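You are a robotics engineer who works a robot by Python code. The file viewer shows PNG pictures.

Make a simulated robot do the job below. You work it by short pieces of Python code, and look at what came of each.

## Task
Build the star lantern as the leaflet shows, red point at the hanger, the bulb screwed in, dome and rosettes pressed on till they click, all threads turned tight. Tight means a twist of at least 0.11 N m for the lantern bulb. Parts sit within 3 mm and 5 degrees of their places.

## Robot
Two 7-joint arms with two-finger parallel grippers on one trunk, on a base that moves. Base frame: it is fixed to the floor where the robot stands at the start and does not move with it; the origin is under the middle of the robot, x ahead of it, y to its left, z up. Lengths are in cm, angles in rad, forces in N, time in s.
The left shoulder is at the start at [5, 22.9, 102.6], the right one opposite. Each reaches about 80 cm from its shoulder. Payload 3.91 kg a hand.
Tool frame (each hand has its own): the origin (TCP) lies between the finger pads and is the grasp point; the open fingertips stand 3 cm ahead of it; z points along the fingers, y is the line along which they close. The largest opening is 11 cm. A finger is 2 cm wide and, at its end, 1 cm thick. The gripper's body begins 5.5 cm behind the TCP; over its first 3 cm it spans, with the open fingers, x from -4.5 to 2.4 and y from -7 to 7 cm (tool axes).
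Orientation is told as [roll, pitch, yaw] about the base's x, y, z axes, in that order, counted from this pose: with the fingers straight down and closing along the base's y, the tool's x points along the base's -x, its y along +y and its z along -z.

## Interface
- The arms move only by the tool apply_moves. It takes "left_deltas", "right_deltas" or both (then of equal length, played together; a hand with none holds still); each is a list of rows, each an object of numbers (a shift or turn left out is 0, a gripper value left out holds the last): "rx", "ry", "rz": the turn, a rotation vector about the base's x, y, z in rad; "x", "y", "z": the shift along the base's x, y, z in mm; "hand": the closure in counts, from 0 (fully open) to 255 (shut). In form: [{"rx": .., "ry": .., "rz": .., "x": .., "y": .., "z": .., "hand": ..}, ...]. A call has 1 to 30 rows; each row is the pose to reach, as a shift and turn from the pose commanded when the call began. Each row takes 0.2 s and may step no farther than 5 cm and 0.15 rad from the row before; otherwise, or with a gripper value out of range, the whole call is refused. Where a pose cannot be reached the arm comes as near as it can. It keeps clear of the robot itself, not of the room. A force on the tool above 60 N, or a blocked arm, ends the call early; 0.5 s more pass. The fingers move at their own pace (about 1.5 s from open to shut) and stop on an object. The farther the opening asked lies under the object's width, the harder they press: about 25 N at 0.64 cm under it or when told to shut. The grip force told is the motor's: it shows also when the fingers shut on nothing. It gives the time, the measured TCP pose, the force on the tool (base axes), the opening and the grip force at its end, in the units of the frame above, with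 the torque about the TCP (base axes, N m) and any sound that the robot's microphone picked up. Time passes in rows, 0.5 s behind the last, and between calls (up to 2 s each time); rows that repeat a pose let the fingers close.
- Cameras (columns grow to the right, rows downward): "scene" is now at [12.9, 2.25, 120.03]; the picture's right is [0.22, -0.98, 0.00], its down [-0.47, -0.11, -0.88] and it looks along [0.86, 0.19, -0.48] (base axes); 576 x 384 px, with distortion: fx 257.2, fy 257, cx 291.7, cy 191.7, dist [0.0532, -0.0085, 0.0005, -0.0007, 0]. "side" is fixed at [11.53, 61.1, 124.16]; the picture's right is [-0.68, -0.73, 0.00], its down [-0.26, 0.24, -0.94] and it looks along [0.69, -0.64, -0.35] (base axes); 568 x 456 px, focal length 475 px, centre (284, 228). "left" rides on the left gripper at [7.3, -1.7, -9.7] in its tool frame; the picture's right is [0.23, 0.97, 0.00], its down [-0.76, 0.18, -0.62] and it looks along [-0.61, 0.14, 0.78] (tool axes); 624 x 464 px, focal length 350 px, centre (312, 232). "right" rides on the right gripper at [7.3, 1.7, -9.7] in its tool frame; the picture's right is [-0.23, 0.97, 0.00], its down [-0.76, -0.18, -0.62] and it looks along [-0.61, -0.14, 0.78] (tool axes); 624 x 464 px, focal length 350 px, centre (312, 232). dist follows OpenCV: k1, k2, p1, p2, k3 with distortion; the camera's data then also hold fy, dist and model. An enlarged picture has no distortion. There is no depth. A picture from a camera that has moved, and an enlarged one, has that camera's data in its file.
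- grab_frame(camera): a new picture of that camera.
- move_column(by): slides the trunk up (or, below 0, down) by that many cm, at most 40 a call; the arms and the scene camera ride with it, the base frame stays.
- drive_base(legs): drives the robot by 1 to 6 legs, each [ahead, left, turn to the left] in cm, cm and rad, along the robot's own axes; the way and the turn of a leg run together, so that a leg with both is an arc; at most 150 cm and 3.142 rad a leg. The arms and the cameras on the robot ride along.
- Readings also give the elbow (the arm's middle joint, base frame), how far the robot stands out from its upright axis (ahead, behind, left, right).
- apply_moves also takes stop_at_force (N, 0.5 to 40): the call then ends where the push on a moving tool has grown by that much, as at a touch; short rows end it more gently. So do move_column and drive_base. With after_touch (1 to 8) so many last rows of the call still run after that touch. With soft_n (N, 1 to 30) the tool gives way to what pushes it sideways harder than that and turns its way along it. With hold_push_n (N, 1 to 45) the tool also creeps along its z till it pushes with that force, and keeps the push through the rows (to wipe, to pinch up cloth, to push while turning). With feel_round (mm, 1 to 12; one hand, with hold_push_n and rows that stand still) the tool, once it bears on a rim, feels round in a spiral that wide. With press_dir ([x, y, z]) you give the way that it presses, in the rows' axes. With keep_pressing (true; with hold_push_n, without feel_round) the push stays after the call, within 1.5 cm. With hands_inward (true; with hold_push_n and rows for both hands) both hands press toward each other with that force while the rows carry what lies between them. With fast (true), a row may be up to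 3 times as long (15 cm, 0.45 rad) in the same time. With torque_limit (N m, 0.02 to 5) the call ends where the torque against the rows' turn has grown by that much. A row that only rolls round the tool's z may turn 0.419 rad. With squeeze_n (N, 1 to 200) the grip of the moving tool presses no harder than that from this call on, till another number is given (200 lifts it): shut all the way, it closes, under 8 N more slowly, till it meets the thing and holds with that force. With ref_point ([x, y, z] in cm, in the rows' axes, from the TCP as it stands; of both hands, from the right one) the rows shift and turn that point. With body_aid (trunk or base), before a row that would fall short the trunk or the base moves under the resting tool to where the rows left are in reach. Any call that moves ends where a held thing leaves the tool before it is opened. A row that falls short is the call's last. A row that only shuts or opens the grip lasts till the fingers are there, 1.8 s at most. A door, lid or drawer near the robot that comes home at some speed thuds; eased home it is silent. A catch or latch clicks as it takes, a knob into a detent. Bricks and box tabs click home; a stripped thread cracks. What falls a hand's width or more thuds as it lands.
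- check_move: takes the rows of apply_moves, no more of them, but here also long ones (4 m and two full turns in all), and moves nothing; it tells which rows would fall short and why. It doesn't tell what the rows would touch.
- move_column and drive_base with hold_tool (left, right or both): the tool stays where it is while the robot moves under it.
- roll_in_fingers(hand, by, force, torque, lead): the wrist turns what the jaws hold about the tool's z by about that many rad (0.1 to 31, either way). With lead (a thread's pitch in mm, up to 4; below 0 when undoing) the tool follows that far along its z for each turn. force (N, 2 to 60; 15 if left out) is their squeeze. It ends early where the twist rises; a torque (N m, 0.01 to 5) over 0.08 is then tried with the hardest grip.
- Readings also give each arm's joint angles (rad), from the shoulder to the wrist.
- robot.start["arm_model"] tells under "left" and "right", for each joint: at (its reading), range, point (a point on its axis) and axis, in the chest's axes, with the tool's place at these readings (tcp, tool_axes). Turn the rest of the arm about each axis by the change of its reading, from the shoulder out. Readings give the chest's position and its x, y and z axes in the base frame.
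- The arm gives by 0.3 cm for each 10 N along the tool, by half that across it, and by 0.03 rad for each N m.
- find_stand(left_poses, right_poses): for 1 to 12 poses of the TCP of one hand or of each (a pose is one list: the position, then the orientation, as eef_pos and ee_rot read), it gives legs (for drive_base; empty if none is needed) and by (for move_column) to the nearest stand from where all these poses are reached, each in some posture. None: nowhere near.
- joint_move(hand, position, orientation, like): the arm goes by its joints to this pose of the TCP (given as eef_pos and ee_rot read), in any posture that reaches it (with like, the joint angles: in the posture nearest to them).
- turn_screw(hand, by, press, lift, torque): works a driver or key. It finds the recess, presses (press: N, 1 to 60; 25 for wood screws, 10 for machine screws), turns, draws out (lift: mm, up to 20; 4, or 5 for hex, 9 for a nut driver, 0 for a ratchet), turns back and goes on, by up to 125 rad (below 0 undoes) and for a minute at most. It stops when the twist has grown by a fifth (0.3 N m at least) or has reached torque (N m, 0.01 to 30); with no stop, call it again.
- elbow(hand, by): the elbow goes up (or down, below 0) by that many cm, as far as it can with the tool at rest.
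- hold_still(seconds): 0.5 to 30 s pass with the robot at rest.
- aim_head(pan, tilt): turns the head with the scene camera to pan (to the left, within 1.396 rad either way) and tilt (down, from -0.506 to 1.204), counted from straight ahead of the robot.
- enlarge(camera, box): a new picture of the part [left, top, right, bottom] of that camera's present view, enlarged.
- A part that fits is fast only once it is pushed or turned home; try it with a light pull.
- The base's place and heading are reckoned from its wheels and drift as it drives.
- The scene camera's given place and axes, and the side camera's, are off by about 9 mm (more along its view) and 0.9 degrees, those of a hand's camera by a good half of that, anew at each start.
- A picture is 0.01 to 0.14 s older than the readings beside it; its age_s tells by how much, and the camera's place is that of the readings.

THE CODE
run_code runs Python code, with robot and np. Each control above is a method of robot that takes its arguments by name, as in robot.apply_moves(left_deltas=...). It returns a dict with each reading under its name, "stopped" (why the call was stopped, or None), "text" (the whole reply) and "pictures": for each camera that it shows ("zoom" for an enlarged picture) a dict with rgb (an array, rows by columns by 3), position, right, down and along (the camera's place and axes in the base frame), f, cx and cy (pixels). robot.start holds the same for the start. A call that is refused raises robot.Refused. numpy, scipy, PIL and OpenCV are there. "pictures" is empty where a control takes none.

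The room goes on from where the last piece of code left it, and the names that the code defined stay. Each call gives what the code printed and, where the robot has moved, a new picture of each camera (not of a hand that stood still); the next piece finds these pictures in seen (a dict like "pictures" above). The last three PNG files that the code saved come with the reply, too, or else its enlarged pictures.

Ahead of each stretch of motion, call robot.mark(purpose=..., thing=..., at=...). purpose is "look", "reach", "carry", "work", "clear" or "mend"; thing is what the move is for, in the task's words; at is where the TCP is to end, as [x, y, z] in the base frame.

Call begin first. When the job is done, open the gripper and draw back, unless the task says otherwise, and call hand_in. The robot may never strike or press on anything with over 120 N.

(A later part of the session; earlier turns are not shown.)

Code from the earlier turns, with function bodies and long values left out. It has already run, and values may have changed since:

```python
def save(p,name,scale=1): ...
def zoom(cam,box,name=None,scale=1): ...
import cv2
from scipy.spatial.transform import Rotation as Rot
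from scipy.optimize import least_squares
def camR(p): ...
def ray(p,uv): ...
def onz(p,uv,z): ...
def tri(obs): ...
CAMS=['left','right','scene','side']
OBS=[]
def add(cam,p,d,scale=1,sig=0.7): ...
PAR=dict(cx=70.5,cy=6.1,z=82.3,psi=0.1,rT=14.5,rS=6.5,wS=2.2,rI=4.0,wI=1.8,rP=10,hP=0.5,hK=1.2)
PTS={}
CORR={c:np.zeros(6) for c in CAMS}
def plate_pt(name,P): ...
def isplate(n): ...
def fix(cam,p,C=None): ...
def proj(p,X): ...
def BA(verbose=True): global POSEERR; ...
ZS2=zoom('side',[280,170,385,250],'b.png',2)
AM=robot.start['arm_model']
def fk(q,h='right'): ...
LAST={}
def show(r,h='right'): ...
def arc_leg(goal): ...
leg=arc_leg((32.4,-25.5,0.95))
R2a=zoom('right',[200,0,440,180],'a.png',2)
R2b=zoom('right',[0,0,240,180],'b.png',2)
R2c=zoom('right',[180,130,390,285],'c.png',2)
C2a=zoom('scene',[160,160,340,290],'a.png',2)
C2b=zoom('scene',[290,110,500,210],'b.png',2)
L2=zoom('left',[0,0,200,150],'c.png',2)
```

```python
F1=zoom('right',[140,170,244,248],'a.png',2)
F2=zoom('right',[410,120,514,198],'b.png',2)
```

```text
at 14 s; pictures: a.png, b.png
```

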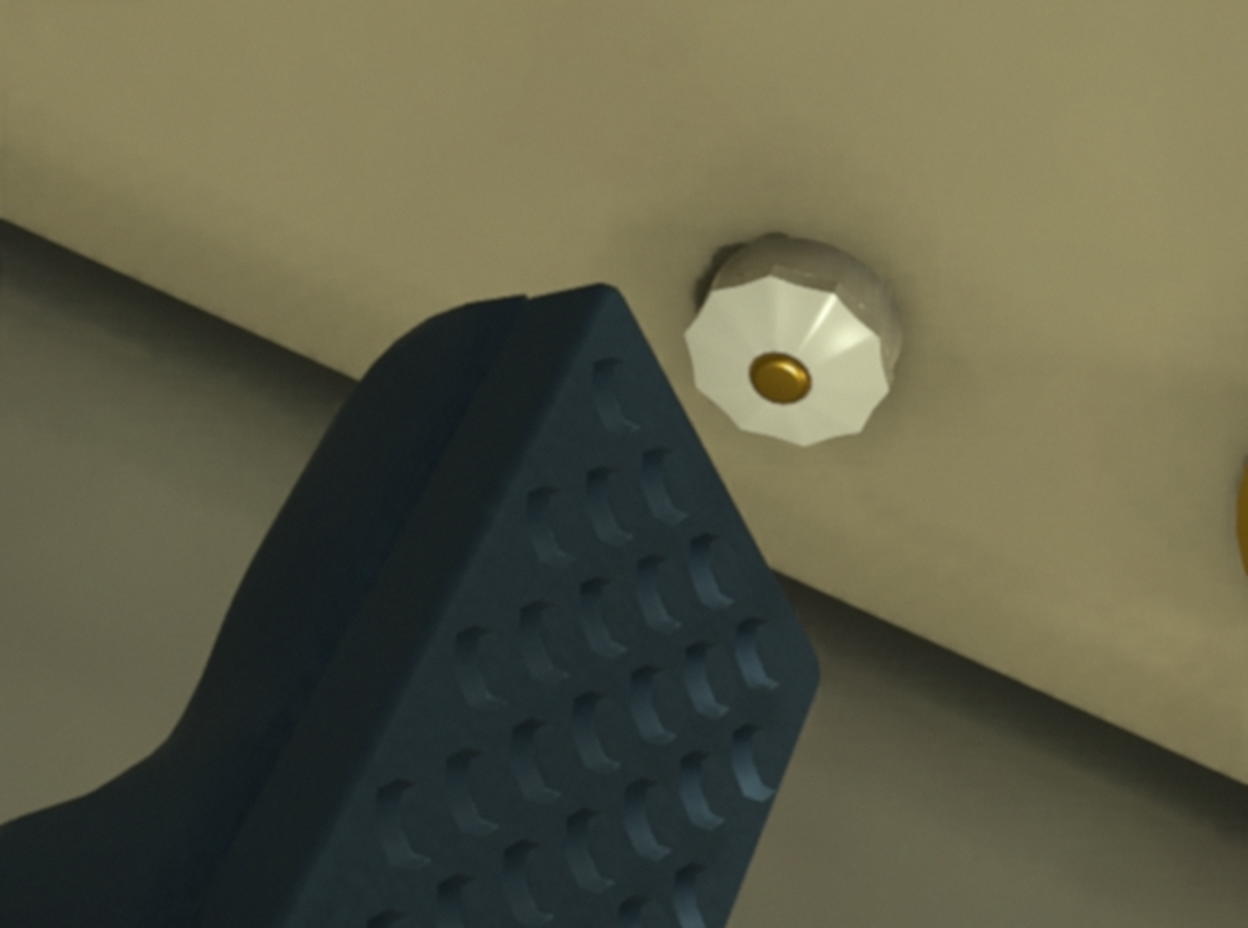

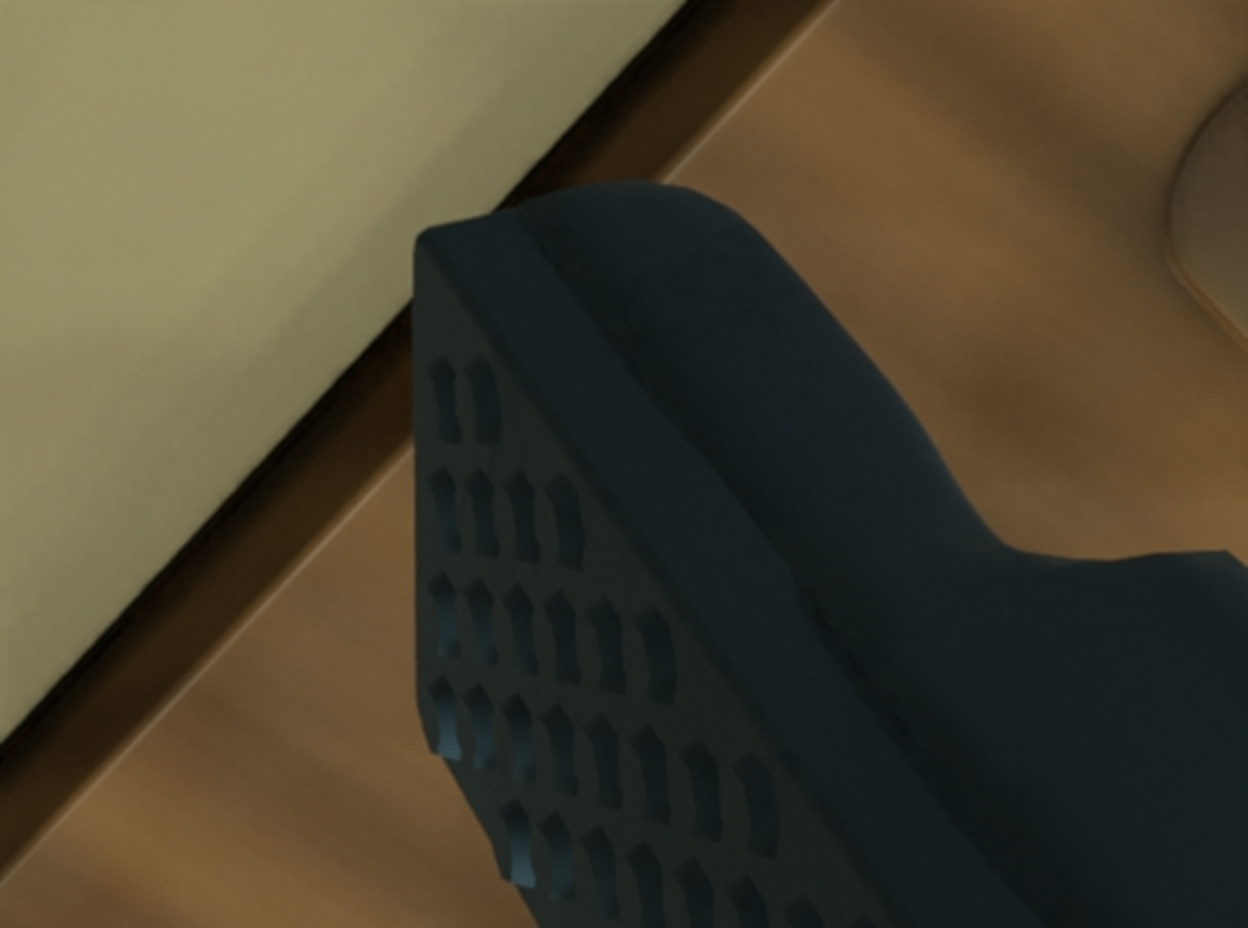

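```python
R0=np.diag([-1.,1,-1])
def toolR(rpy): return Rot.from_euler('xyz',rpy).as_matrix()@R0
def rpy_of(R): return Rot.from_matrix(R@R0).as_euler('xyz')
STAND=1
for o in OBS: o[1]['stand']=0
ren=dict(redA='red.A',redT='red.T',redTb='red.Tb',redc1='red.cR',redc2='red.cL',bluA='blu.A',bluT='blu.T',bluc1='blu.cL',bluc2='blu.cR',bluc2b='blu.cRb',yelA='yel.A',yelT='yel.T',ra='ra.R',rb='rb.R',rc='rc.R',rd='rd.R')
OBS=[(c,p,ren.get(n,n),uv,s) for c,p,n,uv,s in OBS if n!='dome']
PTS={'leaf1':PTS['leaf1']}
PAR.update(zt=80.15,pw=2.5,pb=3.0,pl=8.2,ph=1.8,pA=3.0,pa=0.,hR=2.1,fw=0.9,fz=3.0,fy=5.5)
for n,v in dict(red=(89.7,32.5,-2.93),blu=(89.5,-16.7,-1.56),yel=(102.2,-23.2,1.87),pnk=(95.5,-36,1.87),grn=(105.3,-36.8,.13)).items():
    PAR.update({n+'x':v[0],n+'y':v[1],n+'a':v[2]})
for n,v in dict(ra=(99.5,33.2),rb=(105,3.8),rc=(99.6,-6.2),rd=(110,-13.9),re=(106.8,-45.9)).items():
    PAR.update({n+'x':v[0],n+'y':v[1]})
PAR.update(s0x=0,s0y=0,s0a=0)
PRIOR=dict(s0x=(0,1),s0y=(0,1),s0a=(0,.02),fz=(3,.06),fy=(5.5,.04),fw=(1,.1))
def add(cam,p,d,scale=1,sig=0.7):
    p.setdefault('stand',STAND)
    for k,uv in d.items():
        OBS.append((cam,p,k,((uv[0]+0.5)/scale-0.5,(uv[1]+0.5)/scale-0.5),sig))
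def zoom(cam,box,name=None,scale=2):
    p=robot.enlarge(camera=cam,box=[int(round(b)) for b in box])['pictures']['zoom']
    p['stand']=STAND;p['tp']=np.array(LAST['right_eef_pos']);p['tR']=toolR(LAST['right_ee_rot']);p['cam']=cam
    if name: save(p,name,scale)
    return p
for p in (F1,F2): p['tp']=np.array(LAST['right_eef_pos']);p['tR']=toolR(LAST['right_ee_rot'])
def model_pt(n,P,Q,p=None):
    if isplate(n): return plate_pt(n,P)
    if n[0]=='f' and n[1] in '+-':
        return p['tp']+p['tR']@np.array([(1 if n[1]=='+' else -1)*P['fw'],(1 if n[2]=='+' else -1)*P['fy'],P['fz']])
    if '.' in n:
        o,t=n.split('.')
        if t=='R': return np.array([P[o+'x'],P[o+'y'],P['zt']+P['hR']])
        l=piece_local(t,P); a=P[o+'a']
        return np.array([P[o+'x']+l[0]*np.cos(a)-l[1]*np.sin(a),P[o+'y']+l[0]*np.sin(a)+l[1]*np.cos(a),P['zt']+l[2]])
    return Q[n]
def piece_local(t,P=None):
    P=P or PAR
    if t=='A': return np.array([P['pa'],0,P['pA']])
    z=0 if t.endswith('b') else P['ph']
    if t[0]=='T': return np.array([P['pl'],0,z])
    return np.array([-P['pb'] if t[0]=='c' else 0,P['pw']*(1 if t[1]=='L' else -1),z])
def isfree(n): return not(isplate(n) or '.' in n or (n[0]=='f' and n[1] in '+-'))
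PIV=np.array([31.,-25,0])
def Rz(a): return np.array([[np.cos(a),-np.sin(a),0],[np.sin(a),np.cos(a),0],[0,0,1]])
def to_stand(X,st,P=None):
    P=P or PAR
    if st==1: return np.asarray(X)
    return (np.asarray(X)-PIV)@Rz(P['s%da'%st]).T+PIV+np.array([P['s%dx'%st],P['s%dy'%st],0])
def BA(verbose=1,last=6):
    for cam,p,n,uv,s in OBS:
        if isfree(n) and n not in PTS:
            ob=[(fix(c,q),u) for c,q,m,u,_ in OBS if m==n]
            PTS[n]=tri(ob)[0] if len(ob)>1 else onz(*ob[0],82)
    keys=list(PAR); pn=list(PTS)
    poses=sorted({(c,tuple(p['position'])) for c,p,*_ in OBS if c!='side'})
    x0=np.concatenate([[PAR[k] for k in keys]]+[CORR[c] for c in CAMS]+[PTS[n] for n in pn]+[POSEERR.get(k,np.zeros(6)) for k in poses])
    groups={}
    for o in OBS: groups.setdefault((id(o[1]),o[2][:2] in('f+','f-')),[]).append(o)
    G=[]
    for (i_,fin),g in groups.items():
        cam,p=g[0][:2]; G.append((cam,p,camR(p),[o[2] for o in g],np.array([o[3] for o in g]),np.array([o[4] for o in g])[:,None],fin,(cam,tuple(p['position']))))
    def unpack(x):
        P=dict(zip(keys,x)); i=len(keys); C={c:x[i+6*j:i+6*j+6] for j,c in enumerate(CAMS)}; i+=24
        Q={n:x[i+3*j:i+3*j+3] for j,n in enumerate(pn)}; i+=3*len(pn)
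        E={k:x[i+6*j:i+6*j+6] for j,k in enumerate(poses)}
        return P,C,Q,E
    def f(x,detail=False):
        P,C,Q,E=unpack(x); out=[];det=[];cache={}
        for cam,p,R,ns,uv,sg,fin,key in G:
            c=C[cam]+(0 if fin else E.get(key,0))
            for n in ns:
                if fin or n not in cache: cache[n]=model_pt(n,P,Q,p)
            X=np.array([cache[n] for n in ns])
            if not fin: X=to_stand(X,0 if cam=='side' else p['stand'],P)
            v=(X-p['position']-R@c[:3])@(R@cv2.Rodrigues(c[3:])[0])
            e=v[:,:2]/v[:,2:]*p['f']+[p['cx'],p['cy']]-uv; out.append((e/sg).ravel()); det.append((cam,ns,e))
        if detail: return det
        for c in CAMS:
            k=0.55 if c in('left','right') else 1
            out.append(C[c]/(k*np.array([.5,.5,.8,.009,.009,.009])))
        for k,e in E.items(): out.append(e/np.array([.03,.03,.03,.0012,.0012,.0012]))
        for n in pn: out.append((Q[n]-PTS[n])/50)
        out.append(np.array([(P[k]-m)/s_ for k,(m,s_) in PRIOR.items()]))
        return np.concatenate(out)
    s=least_squares(f,x0,loss='soft_l1',f_scale=2,x_scale='jac',max_nfev=15)
    P,C,Q,E=unpack(s.x); PAR.update(P);CORR.update(C);PTS.update(Q);POSEERR.update(E)
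    sd=np.sqrt(np.diag(np.linalg.pinv(s.jac.T@s.jac))); Ps,Cs,Qs,_=unpack(sd)
    if verbose:
        print(' '.join('%s=%.3f(%.3f)'%(k,v,Ps[k]) for k,v in PAR.items()))
        for c in CAMS: print(c,CORR[c],Cs[c])
        for n in pn: print(n,PTS[n],Qs[n])
        for cam,ns,e in f(s.x,True)[-last:]:
            m=np.linalg.norm(e,axis=1); print(cam,len(ns),'rms %.2f'%np.sqrt((m**2).mean()),'worst',ns[m.argmax()],'%.1f'%m.max())
add('right',R2a,dict(T0=(375,823),SL0=(553,677),SR0=(420,601),IL0=(598,609),IR0=(464,523),T1=(880,794),SR1=(685,669),SL1=(809,572),IR1=(632,605),IL1=(756,504),T2=(1092,242),SR2=(855,433),SL2=(803,266),IR2=(767,469),IL2=(713,306),SR3=(678,175),SL3=(502,188),IR3=(681,285),IL3=(511,297),T4=(111,315),SR4=(388,297),SL4=(361,467),IR4=(482,321),IL4=(449,491),P0=(624,786),P1=(948,539),P2=(824,89),P3=(347,126),P4=(280,583),K=(604,457)),2,.5)
add('right',R2b,{'blu.A':(727,418),'blu.T':(496,230),'blu.cL':(793,523),'blu.cR':(861,410),'blu.cRb':(874,396),'yel.A':(404,581),'yel.T':(665,667),'yel.cL':(331,468),'yel.cR':(329,597),'yel.cLb':(355,451),'yel.Tb':(683,647),'pnk.A':(42,149),'pnk.T':(360,253),'pnk.Tb':(388,240),'rc.R':(892,809),'rd.R':(594,875),'leaf1':(953,111),'leafTL':(615,118),'T4':(1137,315),'grn.cL':(52,343),'grn.cLb':(87,330)},2,.8)
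add('right',R2c,{'rb.R':(149,429),'ra.R':(857,736),'red.A':(1014,601),'red.T':(1133,426),'red.cL':(917,609),'red.cR':(1023,656),'red.Tb':(1126,401),'P0':(832,136),'T0':(544,179),'T1':(1128,144),'tblFL':(868,853),'woodFR':(885,890)},2,.8)
add('scene',C2a,dict(T0=(670,72),SL0=(558,189),SR0=(669,209),IL0=(538,237),IR0=(648,260),T1=(286,179),SR1=(460,215),SL1=(380,296),IR1=(510,245),IL1=(432,326),T2=(206,550),SR2=(364,387),SL2=(431,474),IR2=(428,350),IL2=(493,432),T3=(669,667),SR3=(538,497),SL3=(668,455),IR3=(522,438),IL3=(646,398),T4=(926,310),SR4=(735,375),SL4=(730,272),IR4=(663,377),IL4=(663,276),P0=(488,133),P1=(272,340),P2=(441,575),P3=(785,456),P4=(772,189),K=(549,311)),2,.6)
add('scene',C2b,{'rb.R':(75,279),'rc.R':(210,379),'rd.R':(387,302),'re.R':(1000,485),'grn.A':(807,448),'grn.T':(792,363),'yel.A':(528,420),'yel.cR':(576,408),'leafTL':(341,414)},2,.8)
add('left',L2,dict(T0=(58,523),SL0=(341,443),SR0=(148,249),IL0=(413,380),IR0=(222,179),SR1=(534,515),SL1=(712,465),IR1=(464,399),IL1=(645,348),T2=(1098,236),SR2=(781,322),SL2=(727,77),IR2=(661,311),IL2=(600,66),SL4=(65,28),IL4=(201,125),P0=(432,627),P1=(890,508),K=(398,181)),2,.8)
add('side',ZS2,{'re.R':(537,239),'grn.A':(357,290),'grn.T':(125,277),'grn.Tb':(125,337),'grn.cL':(387,373),'grn.cLb':(387,435),'grn.cR':(496,332),'pnk.A':(598,380),'pnk.T':(466,513),'pnk.cL':(729,406),'pnk.cLb':(728,470)},2,1.2)
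add('right',F1,{'f+-':(612,279),'f--':(826,672)},2,3)
add('right',F2,{'f++':(414,232),'f-+':(417,722)},2,4)
import time;t=time.time();BA(last=30);print(time.time()-t)
for k,e in POSEERR.items(): print(k[0],e)
```

```text
cx=71.303(0.125) cy=6.642(0.121) z=82.046(0.228) psi=0.146(0.002) rT=16.400(0.055) rS=7.822(0.026) wS=2.742(0.011) rI=4.780(0.017) wI=2.719(0.011) rP=12.158(0.041) hP=0.409(0.015) hK=1.516(0.034) zt=80.133(0.237) pw=2.476(0.019) pb=2.943(0.054) pl=8.213(0.037) ph=1.730(0.028) pA=2.937(0.034) pa=0.045(0.048) hR=2.030(0.045) fw=0.976(0.019) fz=2.944(0.067) fy=5.547(0.042) redx=89.628(0.161) redy=32.649(0.193) reda=-2.939(0.004) blux=89.670(0.169) bluy=-16.563(0.185) blua=-1.573(0.005) yelx=102.237(0.207) yely=-22.972(0.142) yela=1.842(0.005) pnkx=95.762(0.194) pnky=-35.652(0.157) pnka=1.893(0.006) grnx=105.697(0.254) grny=-36.761(0.208) grna=0.126(0.006) rax=99.237(0.235) ray=33.388(0.209) rbx=104.865(0.228) rby=4.037(0.171) rcx=99.671(0.210) rcy=-6.061(0.160) rdx=109.906(0.249) rdy=-13.633(0.184) rex=107.729(0.266) rey=-46.299(0.248) s0x=-0.083(0.123) s0y=0.022(0.109) s0a=-0.003(0.002)
left [ 0.318 -0.148  0.316 -0.001  0.002  0.002] [0.147 0.127 0.168 0.002 0.002 0.002]
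right [-0.148 -0.079 -1.023  0.001 -0.013  0.006] [0.051 0.054 0.13  0.002 0.003 0.002]
scene [ 0.032 -0.17  -0.151  0.004 -0.01   0.   ] [0.105 0.143 0.128 0.001 0.002 0.002]
side [ 0.122  0.386  0.051 -0.006 -0.007 -0.002] [0.205 0.181 0.211 0.001 0.002 0.001]
leaf1 [ 77.843 -15.56   80.307] [0.142 0.134 0.24 ]
leafTL [ 74.134 -16.194 106.417] [0.172 0.165 0.249]
tblFL [104.26   38.441  81.54 ] [25.816 24.156 35.358]
woodFR [105.46   40.509  81.54 ] [26.011 24.855 34.725]
left 25 rms 0.82 worst IL4 1.7
right 13 rms 0.76 worst P3 1.3
side 41 rms 0.80 worst SR4 2.3
scene 15 rms 1.35 worst SL0 3.1
scene 31 rms 0.78 worst SR3 1.5
side 7 rms 0.55 worst red.Tb 0.9
scene 7 rms 1.20 worst red.cL 2.0
scene 11 rms 1.02 worst blu.cR 2.1
side 18 rms 0.82 worst grn.Tb 1.3
right 30 rms 0.66 worst SR0 1.6
right 21 rms 1.63 worst leafTL 6.4
right 12 rms 0.88 worst ra.R 1.6
scene 31 rms 0.61 worst SR3 1.6
scene 9 rms 1.36 worst leafTL 3.5
left 19 rms 1.11 worst K 3.2
right 2 rms 11.66 worst f+- 12.1
right 2 rms 7.16 worst f-+ 7.6
0.748713493347168
left [ 0.01  -0.003  0.     0.     0.001 -0.002]
right [-0.032  0.016  0.014 -0.002 -0.002 -0.002]
scene [-0.013 -0.008  0.012  0.001 -0.001 -0.001]
scene [ 0.    -0.011  0.011 -0.    -0.001 -0.001]
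left [-0.01   0.001  0.006  0.001 -0.002  0.004]
right [-0.175 -0.076 -0.022  0.003 -0.006  0.002]
scene [ 0.015  0.018 -0.028 -0.002  0.005  0.004]
at 14 s; pictures: none, as the robot has not moved
```

```python
def chest():
    return np.array(LAST['chest position']),np.array(LAST['chest axes']).T
print(LAST['chest axes'])
LIM=np.array(AM['right']['range'])
def fkw(q,ch=None):
    c,Rc=ch or chest(); t,R,P,A=fk(q); return Rc@t+c,Rc@R,P@Rc.T+c,A@Rc.T
def swivel(P):
    S,E,W=P[1],P[3],P[5]; n=(W-S)/np.linalg.norm(W-S); up=np.array([0,0,1.])-n*n[2]; up/=np.linalg.norm(up); e=E-S
    return np.arctan2(e@np.cross(n,up),e@up)
def ik(pos,R,sw,q0,ch=None):
    def f(q):
        t,Rq,P,A=fkw(q,ch); return np.r_[t-pos,20*cv2.Rodrigues(Rq@R.T)[0].ravel(),3*(swivel(P)-sw)]
    lo=LIM[:,0].copy();hi=LIM[:,1].copy();lo[6]=-9;hi[6]=9
    s=least_squares(f,np.clip(q0,lo+1e-3,hi-1e-3),bounds=(lo,hi)); return s.x,np.linalg.norm(s.fun[:6]),fkw(s.x,ch)[2]
q0=np.array(LAST['right_joint angles']); t,R,P,A=fkw(q0); print(t,P[3],swivel(P))
for nm,pos,yaw in [('bulb',[88.2,-42.1,86],3.28),('bulbup',[88.2,-42.1,113],3.28),('sock',[71.3,6.6,88],3.28),('pnk',[96,-37,83.5],1.89),('grn',[104.5,-37,83.5],.126),('yel',[102.5,-24,83.5],1.84),('blu',[89.7,-15.5,83.5],-1.57),('f1',[72.5,13.4,85],1.4),('f2',[65.2,9.8,85],2.66),('f3',[66.4,1.8,85],3.92),('f4',[74.4,.4,85],5.17)]:
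    for sw in (0,0.5,1.0):
        q,e,P=ik(np.array(pos),toolR([0,0,yaw]),sw,q0); print(nm,sw,q,'%.2f'%e,P[3],'%.2f'%swivel(P))
```

```text
[[0.5804, 0.8143, 0.0], [-0.8143, 0.5804, 0.0], [0.0, 0.0, 1.0]]
[ 63.741   0.785 134.485] [ 76.514 -22.703 139.746] 1.5174438709292895
bulb 0 [-0.726  2.135 -0.76   1.802  0.001  0.18  -6.643] 0.00 [ 81.05  -40.493 134.156] 0.00
bulb 0.5 [ 0.008  1.892 -1.112  1.803 -1.313  0.458 -5.601] 0.00 [ 77.44  -50.82  131.684] 0.50
bulb 1.0 [ 1.305  1.894 -2.036  1.803 -1.663  0.853 -5.547] 0.00 [ 72.258 -58.066 124.868] 1.00
bulbup 0 [ 0.252  2.566 -1.021  1.935 -0.644  0.954 -6.098] 0.41 [ 64.422 -48.983 148.13 ] 0.52
bulbup 0.5 [ 0.287  2.566 -1.021  1.95  -0.679  0.96  -6.071] 0.04 [ 63.929 -49.674 147.934] 0.56
bulbup 1.0 [ 0.68   2.373 -1.009  1.952 -1.047  1.244 -5.799] 0.00 [ 63.848 -57.44  140.68 ] 1.00
sock 0 [ 1.81   0.235 -2.566  1.474 -1.084  0.712 -4.583] 0.08 [ 74.929 -13.283 129.172] 0.66
sock 0.5 [ 1.81   0.237 -2.566  1.477 -1.087  0.709 -4.581] 0.02 [ 74.979 -13.339 129.179] 0.66
sock 1.0 [ 1.654  0.405 -2.261  1.478 -1.405  0.928 -4.48 ] 0.00 [ 78.242 -16.668 124.732] 1.00
pnk 0 [-1.104  2.175 -0.393  1.446  0.     0.383 -5.099] 0.00 [ 82.962 -36.129 129.577] 0.00
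pnk 0.5 [-0.882  1.864 -0.213  1.446 -0.976  0.548 -4.432] 0.00 [ 81.369 -44.995 127.52 ] 0.50
pnk 1.0 [ 1.842  1.593 -2.566  1.447 -1.47   0.853 -4.261] 0.01 [ 78.292 -51.41  122.089] 0.98
grn 0 [ 1.531  1.245 -2.566  0.895 -0.765  0.839 -2.991] 0.47 [ 82.492 -42.087 121.489] 0.59
grn 0.5 [ 1.563  1.268 -2.566  0.935 -0.822  0.826 -2.954] 0.09 [ 82.342 -42.708 121.834] 0.62
grn 1.0 [ 0.996  1.364 -1.674  0.945 -1.237  0.971 -2.833] 0.00 [ 80.908 -45.866 118.896] 1.00
yel 0 [ 1.585  1.038 -2.566  0.993 -0.873  0.814 -4.371] 0.32 [ 83.541 -35.651 122.162] 0.64
yel 0.5 [ 1.599  1.049 -2.566  1.016 -0.9    0.806 -4.35 ] 0.08 [ 83.531 -35.988 122.377] 0.66
yel 1.0 [ 1.33   1.161 -2.024  1.023 -1.268  0.952 -4.243] 0.00 [ 82.891 -39.278 119.414] 1.00
blu 0 [ 1.726  0.999 -2.566  1.525 -1.386  0.723 -0.224] 0.24 [ 83.592 -34.432 124.681] 0.81
blu 0.5 [ 1.731  1.005 -2.566  1.534 -1.397  0.723 -0.216] 0.09 [ 83.587 -34.62  124.736] 0.82
blu 1.0 [ 1.571  1.102 -2.293  1.539 -1.543  0.849 -0.193] 0.00 [ 83.424 -37.25  122.278] 1.00
f1 0 [ 1.625  0.064 -2.566  1.024 -0.849  0.817 -2.957] 0.04 [ 71.31   -9.331 123.615] 0.62
f1 0.5 [ 1.626  0.065 -2.566  1.026 -0.85   0.815 -2.956] 0.01 [ 71.328  -9.345 123.623] 0.62
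f1 1.0 [ 1.502  0.198 -2.22   1.026 -1.251  0.977 -2.837] 0.00 [ 73.968 -11.837 120.278] 1.00
f2 0 [ 1.727  0.042 -2.566  1.372 -1.046  0.681 -3.86 ] 0.06 [ 70.668  -9.057 126.756] 0.63
f2 0.5 [ 1.726  0.044 -2.566  1.374 -1.048  0.679 -3.859] 0.01 [ 70.703  -9.081 126.74 ] 0.63
f2 1.0 [ 1.573  0.215 -2.258  1.374 -1.41   0.9   -3.748] 0.00 [ 74.468 -12.111 122.388] 1.00
f3 0 [ 1.778  0.251 -2.566  1.7   -1.405  0.626 -4.854] 0.10 [ 75.365 -13.518 128.194] 0.70
f3 0.5 [ 1.778  0.254 -2.566  1.703 -1.411  0.624 -4.851] 0.03 [ 75.427 -13.584 128.181] 0.70
f3 1.0 [ 1.628  0.423 -2.316  1.704 -1.619  0.849 -4.831] 0.00 [ 78.595 -17.164 123.89 ] 1.00
f4 0 [ 1.758  0.434 -2.566  1.598 -1.328  0.67  -0.122] 0.11 [ 78.838 -17.952 127.26 ] 0.73
f4 0.5 [ 1.759  0.437 -2.566  1.602 -1.334  0.668 -0.118] 0.03 [ 78.883 -18.032 127.279] 0.73
f4 1.0 [ 1.617  0.583 -2.305  1.604 -1.548  0.862 -0.08 ] 0.00 [ 80.955 -21.518 123.501] 1.00
at 14 s; pictures: none, as the robot has not moved
```

```python
U=np.array([np.cos(.145),np.sin(.145),0]);V=np.array([-np.sin(.145),np.cos(.145),0])
LT0=PTS['leafTL'].copy(); LT1=LT0-V*42.5
def segd(a,b,c,d):
    t=np.linspace(0,1,40)[:,None]; p=a+(b-a)*t; e=(d-c); s=np.clip((p-c)@e/(e@e),0,1)[:,None]
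    return np.linalg.norm(p-(c+s*e),axis=1).min()
def clear(q):
    t,R,P,A=fkw(q); return np.round([segd(P[1],P[3],LT0,LT1),segd(P[3],P[5],LT0,LT1),segd(P[5],t+3*R[:,2],LT0,LT1)],1)
qh,e,P=ik(np.array([93,-41,112.]),toolR([0,0,-3.0]),0.5,np.array([0.29,2.4,-1.02,1.9,-.68,.96,.2]));print(qh,e,P[3],swivel(P))
for s_ in np.linspace(0,1,11):
    q=q0+(qh-q0)*s_; t,R,P,A=fkw(q); print(t,rpy_of(R),P[3],clear(q))
def rows_to(wps,n=None,hand=None,vmax=3.0,wmax=0.14,h='right',start=None,smooth=True):
    """wps: list of (pos, yaw or rpy). returns rows (from the commanded pose)"""
    p0,r0=start or CMD
    ps=[np.array(p0,float)];rs=[np.array(r0,float)]
    for p,r in wps:
        ps.append(np.array(p,float)); rs.append(np.array([0,0,r],float) if np.isscalar(r) else np.array(r,float))
    ps=np.array(ps);rs=np.array(rs)
    d=np.maximum(np.linalg.norm(np.diff(ps,axis=0),axis=1)/vmax,np.linalg.norm(np.diff(rs,axis=0),axis=1)/wmax)+1e-6
    T=np.r_[0,np.cumsum(d)]; n=n or max(1,int(np.ceil(T[-1])))
    ts=np.linspace(0,T[-1],n+1)
    X=np.array([np.interp(ts,T,c) for c in np.c_[ps,rs].T]).T
    if smooth and n>2: X[1:-1]=(X[:-2]+2*X[1:-1]+X[2:])/4
    return X[1:]
def mkrows(X,p0,r0,hand=None):
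    rows=[]
    for i,x in enumerate(X):
        rv=Rot.from_matrix(toolR(x[3:])@toolR(r0).T).as_rotvec(); d=(x[:3]-p0)*10
        row=dict(x=float(d[0]),y=float(d[1]),z=float(d[2]),rx=float(rv[0]),ry=float(rv[1]),rz=float(rv[2]))
        if hand is not None: row['hand']=float(hand if np.isscalar(hand) else hand[i])
        rows.append(row)
    return rows
def cnt(w): return 255*(1-w/11)
```

```text
[ 0.133  2.466 -0.943  1.771 -0.611  0.966  0.165] 2.1849910053651442e-11 [ 68.251 -47.637 146.718] 0.5000000000002472
[ 63.741   0.785 134.485] [0.    0.001 0.953] [ 76.514 -22.703 139.746] [27.3 33.4 32. ]
[ 68.801   0.308 129.121] [0.176 0.215 0.631] [ 80.773 -25.865 133.628] [24.  27.7 26.5]
[ 73.432  -1.486 123.394] [0.202 0.467 0.267] [ 83.082 -30.541 128.076] [20.5 22.7 20.8]
[ 77.563  -4.698 117.697] [ 0.046  0.674 -0.207] [ 83.533 -36.292 123.973] [17.5 18.7 15.1]
[ 81.119  -9.308 112.499] [-0.263  0.736 -0.8  ] [ 82.426 -42.441 121.971] [15.8 16.2 10.1]
[ 84.064 -15.107 108.316] [-0.533  0.617 -1.357] [ 80.211 -48.173 122.385] [16.  16.   8.4]
[ 86.426 -21.661 105.632] [-0.636  0.398 -1.783] [ 77.405 -52.657 125.143] [18.8 17.7 10.5]
[ 88.322 -28.321 104.778] [-0.589  0.173 -2.13 ] [ 74.501 -55.176 129.792] [23.8 19.8 12. ]
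[ 89.93  -34.288 105.813] [-0.436  0.009 -2.449] [ 71.888 -55.241 135.574] [28.1 22.5 12.8]
[ 91.445 -38.741 108.44 ] [-0.222 -0.051 -2.749] [ 69.793 -52.672 141.543] [29.4 25.7 13.6]
[ 93. -41. 112.] [ 0. -0. -3.] [ 68.251 -47.637 146.718] [29.5 28.8 15.3]
at 14 s; pictures: none, as the robot has not moved
```

```python
qh,e,P=ik(np.array([96,-39,120.]),toolR([0,0,-3.0]),0.6,qh);print(qh,e,P[3],swivel(P))
for s_ in np.linspace(0,1,11):
    q=q0+(qh-q0)*s_; t,R,P,A=fkw(q); print(t,rpy_of(R),P[3],clear(q))
CMD=(np.array(LAST['right_eef_pos']),np.array([0,0,0.951]))
X=rows_to([([85,-22,125],-1.3),([93,-41,114],-3.0)],wmax=0.14);print(len(X))
print(robot.check_move(right_deltas=mkrows(X,*CMD))['text'])
```

```text
[ 0.128  2.471 -0.766  1.551 -0.597  1.246  0.183] 6.504899493134314e-11 [ 68.205 -47.174 147.014] 0.5999999999976221
[ 63.741   0.785 134.485] [0.    0.001 0.953] [ 76.514 -22.703 139.746] [27.3 33.4 32. ]
[ 69.295   0.032 129.762] [0.174 0.222 0.622] [ 80.776 -25.894 133.642] [24.  27.7 26.7]
[ 74.57   -2.09  124.539] [0.192 0.479 0.248] [ 83.083 -30.599 128.113] [20.5 22.7 21.1]
[ 79.358  -5.731 119.27 ] [ 0.023  0.683 -0.239] [ 83.526 -36.374 124.048] [17.5 18.7 15.6]
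[ 83.481 -10.849 114.547] [-0.295  0.734 -0.841] [ 82.407 -42.533 122.101] [15.9 16.3 11.4]
[ 86.84  -17.136 111.018] [-0.557  0.604 -1.393] [ 80.179 -48.25  122.583] [16.2 16.2 11.1]
[ 89.456 -23.988 109.249] [-0.647  0.38  -1.812] [ 77.364 -52.687 125.413] [19.1 18.8 12.7]
[ 91.472 -30.546 109.562] [-0.592  0.158 -2.153] [ 74.456 -55.122 130.124] [24.1 22.3 14.1]
[ 93.109 -35.817 111.888] [-0.433  0.001 -2.468] [ 71.845 -55.068 135.942] [28.2 26.8 15.6]
[ 94.582 -38.859 115.69 ] [-0.218 -0.053 -2.761] [ 69.752 -52.357 141.902] [29.4 31.8 17.8]
[ 96. -39. 120.] [-0.  0. -3.] [ 68.205 -47.174 147.014] [29.5 36.3 21.2]
29
right hand would fall short: row 18, 19, 20, 21, 22, 23, 24, 25, 26, 27, 28, 29 (row 18: joint 1, 6 at its end (1 is at the shoulder); short by 0.8 cm and 0.052 rad; another posture of the arm reaches the last pose; with body_aid the robot looks for a place from which the rows are in reach)
at 14 s; pictures: scene, side
```

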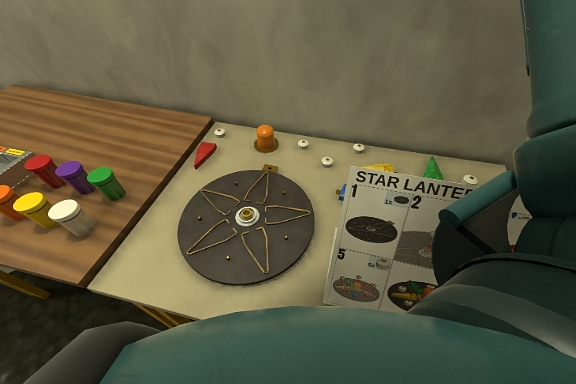

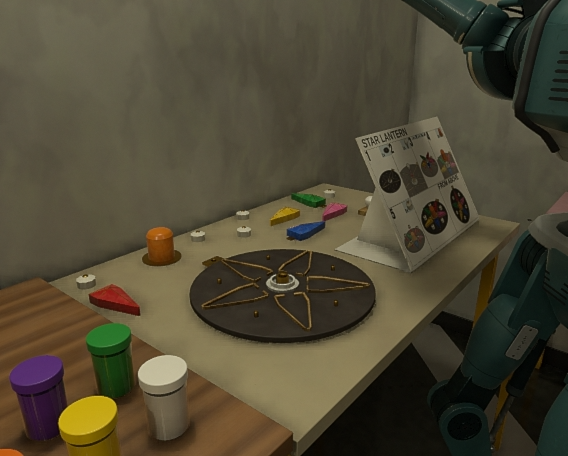

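```python
tgt=np.array([98,-39,122.])
qh,e,P=ik(tgt,toolR([0,0,-3.0]),0.6,qh);print(qh,e,P[3],swivel(P),np.min([clear(q0+(qh-q0)*s_) for s_ in np.linspace(0,1,21)],axis=0))
robot.mark(purpose='reach',thing='lantern bulb',at=[88.2,-42.1,86])
r=robot.joint_move(hand='right',position=tgt.tolist(),orientation=[0,0,-3.0],like=qh.tolist());show(r)
CMD=(tgt,np.array([0,0,-3.0]))
def campic(cam):
    p=robot.grab_frame(camera=cam)['pictures'][cam]; return p
def zoom_at(cam,X,w,name=None,scale=2,base=None):
    p=fix(cam,base or campic(cam)); uv=proj(p,to_stand(np.array(X,float),0 if cam=='side' else STAND)); H,W=p['rgb'].shape[:2]; h=w*H/W
    l=np.clip(uv[0]-w/2,0,W-w);t=np.clip(uv[1]-h/2,0,H-h)
    return zoom(cam,[l,t,l+w,t+h],name,scale)
R3a=zoom_at('right',[91,-36,82],200,'a.png')
```

```text
[ 0.073  2.449 -0.718  1.417 -0.575  1.326  0.145] 2.7528817187574784e-11 [ 69.396 -46.315 146.649] 0.5999999999981314 [15.5 15.7 11.4]
t 18.3 stopped None | pos [97.96, -38.93, 121.97] rot [0.001, 0.003, -2.996] F [0.4, -0.4, 0.0] T [0.01, -0.01, -0.02] open 11.01 grip 0.2
   q [0.098, 2.436, -0.703, 1.431, -0.609, 1.332, 0.169] elbow [69.65, -47.19, 146.4] base [31.47, -25.2, 0.949] chest [31.0, -24.85, 123.55]
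   >> stops so far: 1
at 18 s; pictures: scene, right, side, a.png
```

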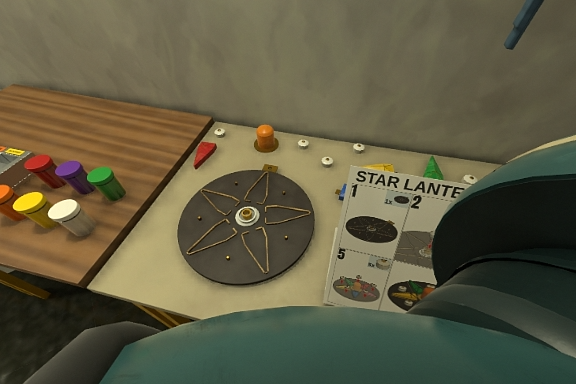

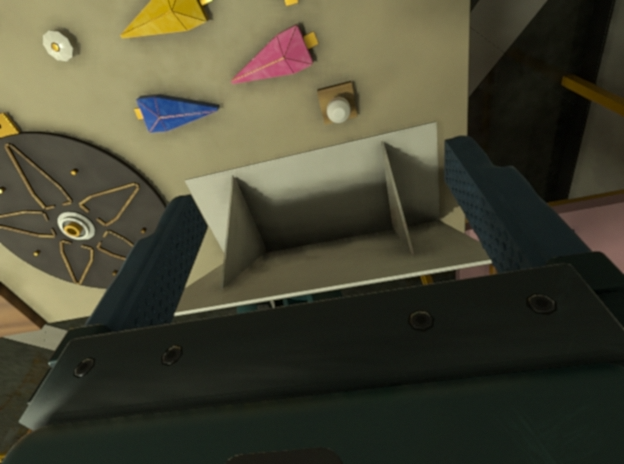

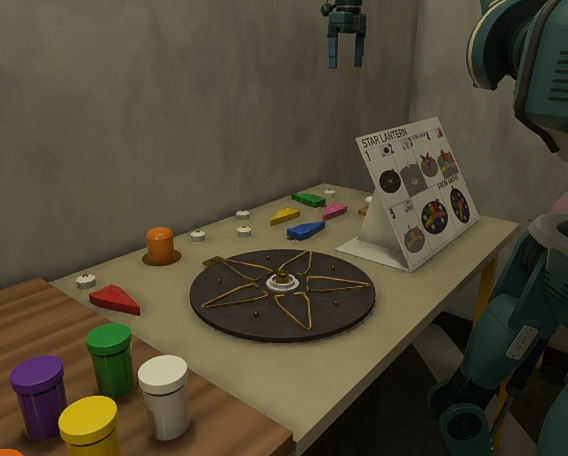

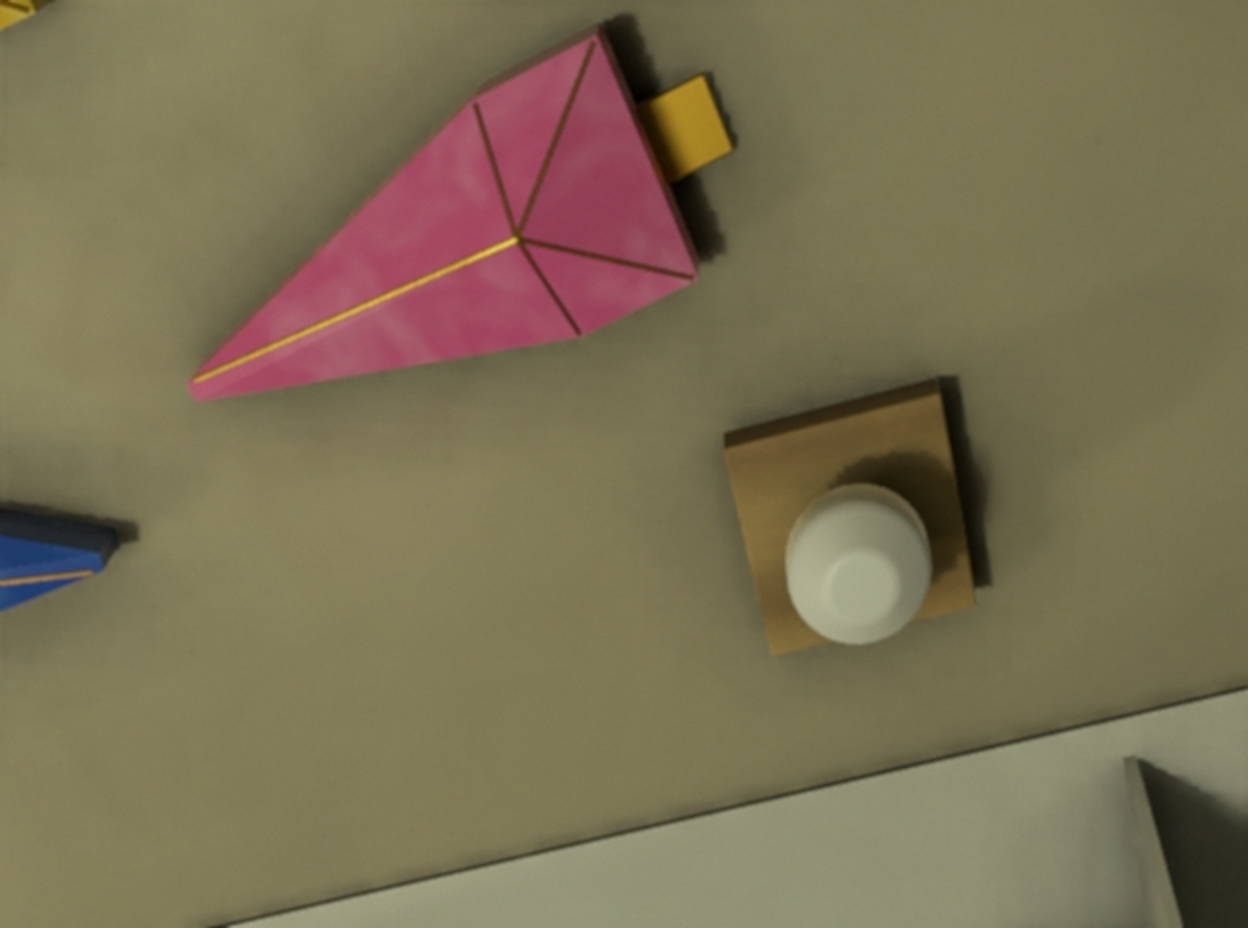

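```python
R3b=zoom('right',[0,105,250,295],'a.png')
R3c=zoom('right',[20,0,240,165],'b.png')
S3=zoom('side',[300,0,395,76],'c.png')
```

```text
at 18 s; pictures: a.png, b.png, c.png
```

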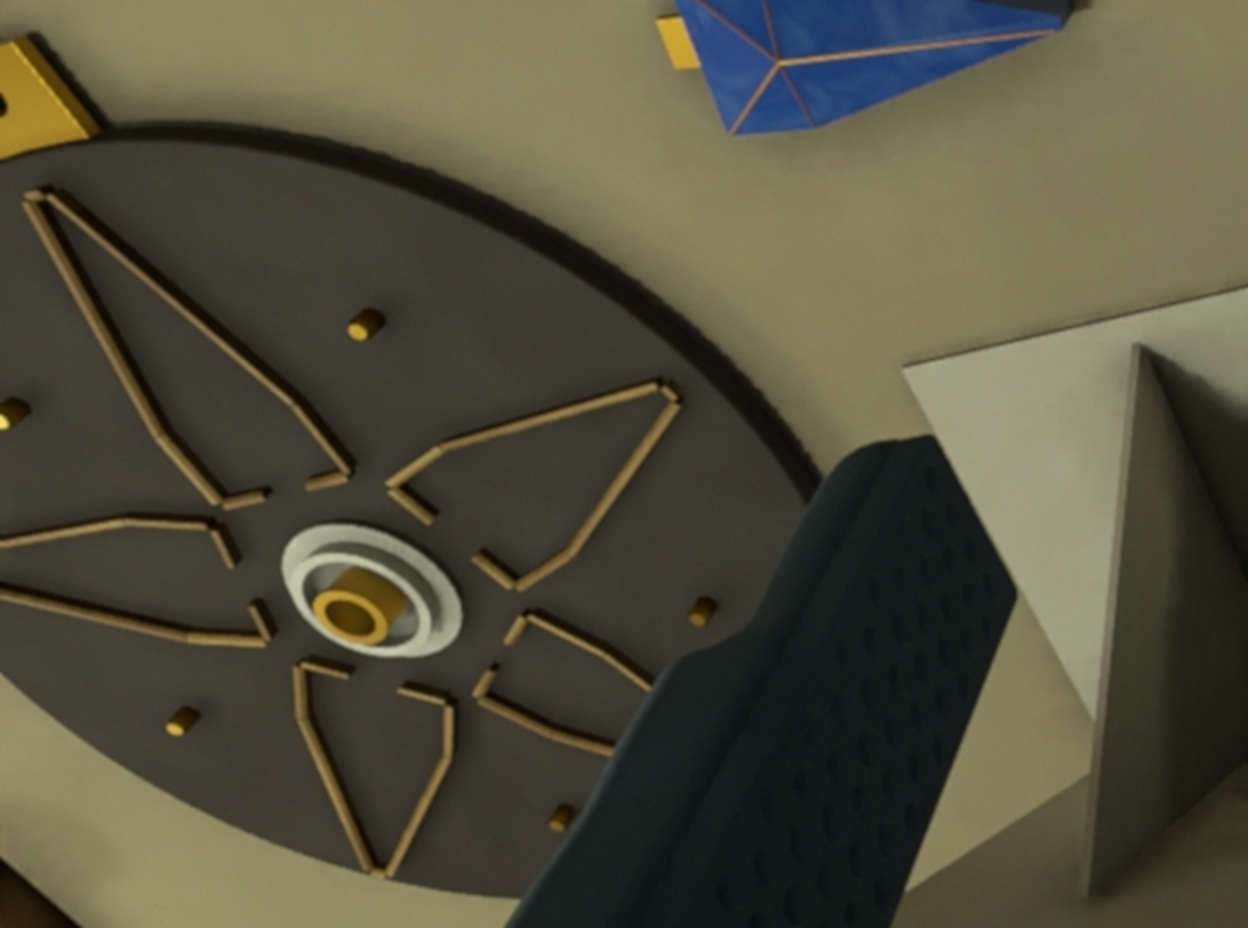

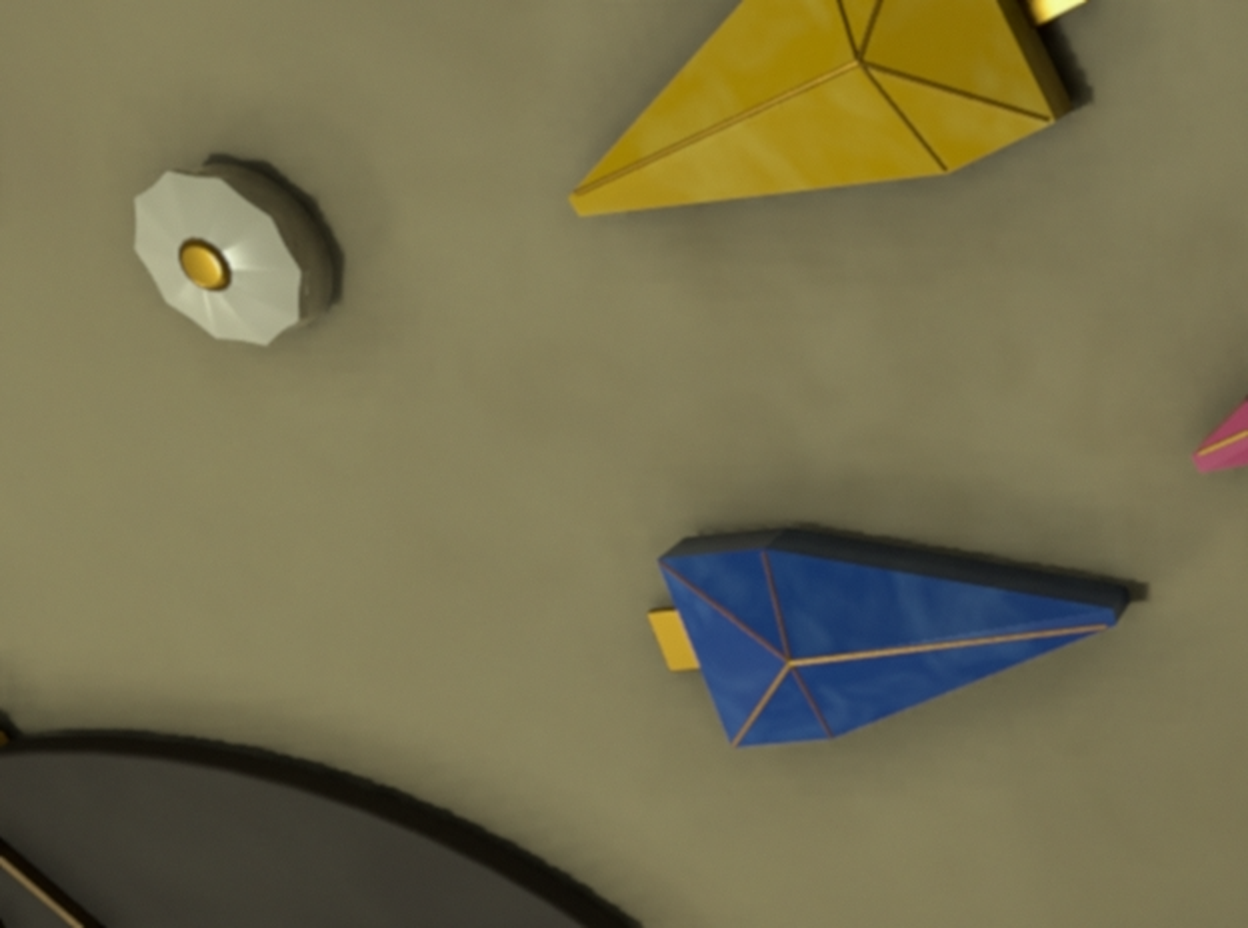

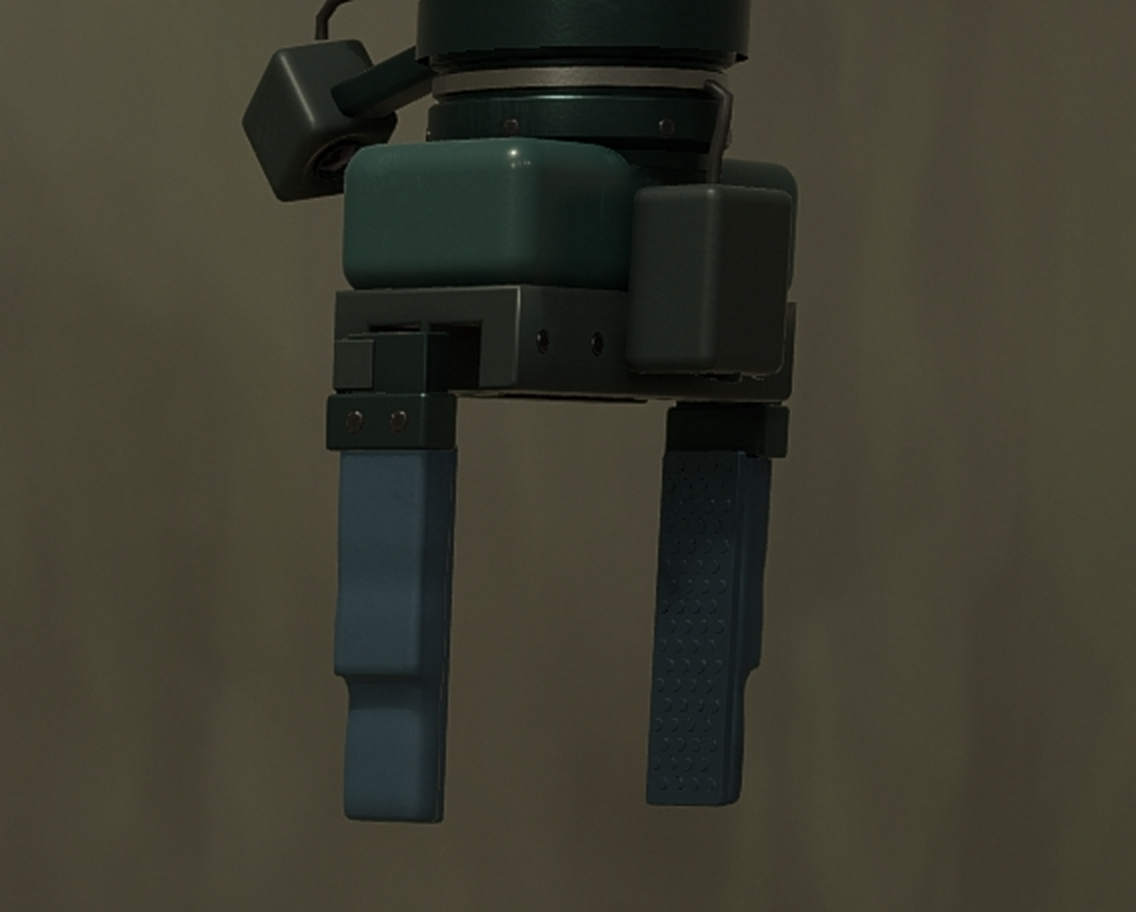

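```python
OBS=[o for o in OBS if o[2] not in('tblFL','woodFR')]
for k in('tblFL','woodFR'): PTS.pop(k)
add('right',R3a,{'pnk.A':(519,239),'pnk.T':(193,392),'pnk.cR':(595,36),'pnk.cL':(697,279),'pnk.sL':(581,336),'pnk.sR':(474,100),'blu.T':(101,562),'blk1':(724,449),'blk1b':(726,434),'bulb':(859,587)},2,1.2)
add('side',ZS2,{'blk1':(845,459),'blk1b':(843,502),'bulb':(982,308)},2,1.5)
add('right',R3b,dict(T0=(33,196),SL0=(157,434),SR0=(294,405),IL0=(220,507),IR0=(349,476),SR1=(122,524),SL1=(186,638),IR1=(210,527),IL1=(268,643),T2=(378,875),SR2=(302,717),SL2=(447,755),IR2=(298,665),IL2=(449,703),SR3=(553,736),SL3=(604,653),IR3=(477,698),IL3=(525,616),T4=(668,394),SR4=(570,554),SL4=(441,450),IR4=(515,590),IL4=(387,488),P0=(1,422),P1=(175,729),P2=(557,824),P3=(697,619),P4=(357,332),K=(349,618),leaf1=(903,368)),2,.7)
add('right',R3c,{'rc.R':(204,265),'yel.A':(859,62),'yel.T':(574,207),'yel.cL':(1055,121),'yel.sL':(948,173),'blu.A':(789,663),'blu.T':(1113,617),'blu.cL':(659,559),'blu.cR':(733,747),'blu.sR':(833,738),'pnk.T':(1197,464)},2,1.2)
BA()
for k,e in POSEERR.items(): print(k[0],e)
p=fix('right',R3a)
zb=PTS['blk1'][2]
c=np.array([onz(p,np.array(uv)/2,zb) for uv in [(724,449),(939,392),(976,606),(772,656)]]);print(c,c.mean(0))
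p=fix('right',seen['right']); print([onz(p,uv,106.4)@U for uv in [(180,313),(330,287),(485,262)]])
sd=fix('side',S3)
tp,tR=R3a['tp'],R3a['tR']
for l in [(1,5.5,3),(-1,5.5,3),(-1,-5.5,3),(1,-6.5,3)]: print(l,proj(sd,to_stand(tp+tR@np.array(l),0))*2)
```

```text
cx=71.242(0.074) cy=6.834(0.091) z=82.111(0.139) psi=0.150(0.002) rT=16.353(0.034) rS=7.801(0.017) wS=2.731(0.008) rI=4.767(0.011) wI=2.709(0.008) rP=12.121(0.026) hP=0.407(0.013) hK=1.503(0.030) zt=80.233(0.142) pw=2.476(0.013) pb=2.801(0.034) pl=8.300(0.038) ph=1.732(0.028) pA=2.937(0.032) pa=0.158(0.035) hR=2.005(0.041) fw=0.973(0.017) fz=2.989(0.058) fy=5.544(0.037) redx=89.530(0.132) redy=32.863(0.131) reda=-2.935(0.004) blux=89.643(0.065) bluy=-16.097(0.116) blua=-1.571(0.004) yelx=102.186(0.078) yely=-22.670(0.135) yela=1.843(0.004) pnkx=95.802(0.070) pnky=-35.294(0.140) pnka=1.899(0.004) grnx=105.575(0.098) grny=-36.316(0.157) grna=0.132(0.006) rax=99.025(0.156) ray=33.614(0.143) rbx=104.746(0.121) rby=4.364(0.127) rcx=99.611(0.091) rcy=-5.740(0.121) rdx=109.835(0.122) rdy=-13.239(0.141) rex=107.794(0.139) rey=-45.834(0.189) s0x=-0.233(0.100) s0y=0.049(0.093) s0a=-0.007(0.001)
left [ 0.299 -0.188  0.417 -0.001  0.002  0.002] [0.133 0.122 0.146 0.002 0.002 0.002]
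right [-0.076 -0.143 -0.939 -0.001 -0.014  0.005] [0.035 0.047 0.11  0.002 0.002 0.001]
scene [-0.048 -0.184 -0.009  0.004 -0.01   0.   ] [0.092 0.12  0.115 0.001 0.002 0.001]
side [ 0.186  0.45   0.197 -0.005 -0.007 -0.001] [0.183 0.137 0.183 0.001 0.002 0.001]
leaf1 [ 77.848 -15.263  80.388] [0.067 0.102 0.145]
leafTL [ 73.99  -15.772 106.372] [0.083 0.087 0.176]
blk1 [ 90.614 -38.97   81.385] [0.084 0.145 0.159]
blk1b [ 90.6   -39.014  80.208] [0.085 0.145 0.161]
bulb [ 88.631 -41.706  85.335] [0.085 0.146 0.153]
left 19 rms 0.99 worst K 3.2
right 2 rms 2.32 worst f-- 2.6
right 2 rms 3.11 worst f-+ 3.2
right 10 rms 0.56 worst pnk.cR 1.4
right 30 rms 0.70 worst SL0 1.5
right 11 rms 0.79 worst blu.cL 1.1
left [ 0.006  0.001 -0.006 -0.     0.001 -0.002]
right [-0.015  0.01   0.004 -0.001 -0.001 -0.   ]
scene [-0.017 -0.002  0.004  0.    -0.001 -0.   ]
scene [ 0.005 -0.008  0.006  0.    -0.    -0.001]
left [-0.003 -0.007  0.01   0.    -0.     0.003]
right [-0.124 -0.088  0.023  0.003 -0.003 -0.   ]
scene [ 0.002  0.008 -0.009 -0.001  0.003  0.001]
right [ 0.415  0.005  0.005 -0.004  0.004  0.002]
[[ 90.88  -38.328  81.385]
 [ 91.653 -43.198  81.385]
 [ 86.744 -43.939  81.385]
 [ 85.984 -39.053  81.385]] [ 88.816 -41.13   81.385]
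[np.float64(71.08448469117641), np.float64(71.37449023536071), np.float64(71.36490473638833)]
(1, 5.5, 3) [616.789 801.535]
(-1, 5.5, 3) [692.767 803.706]
(-1, -5.5, 3) [419.854 819.581]
(1, -6.5, 3) [314.772 818.63 ]
at 18 s; pictures: none, as the robot has not moved
```

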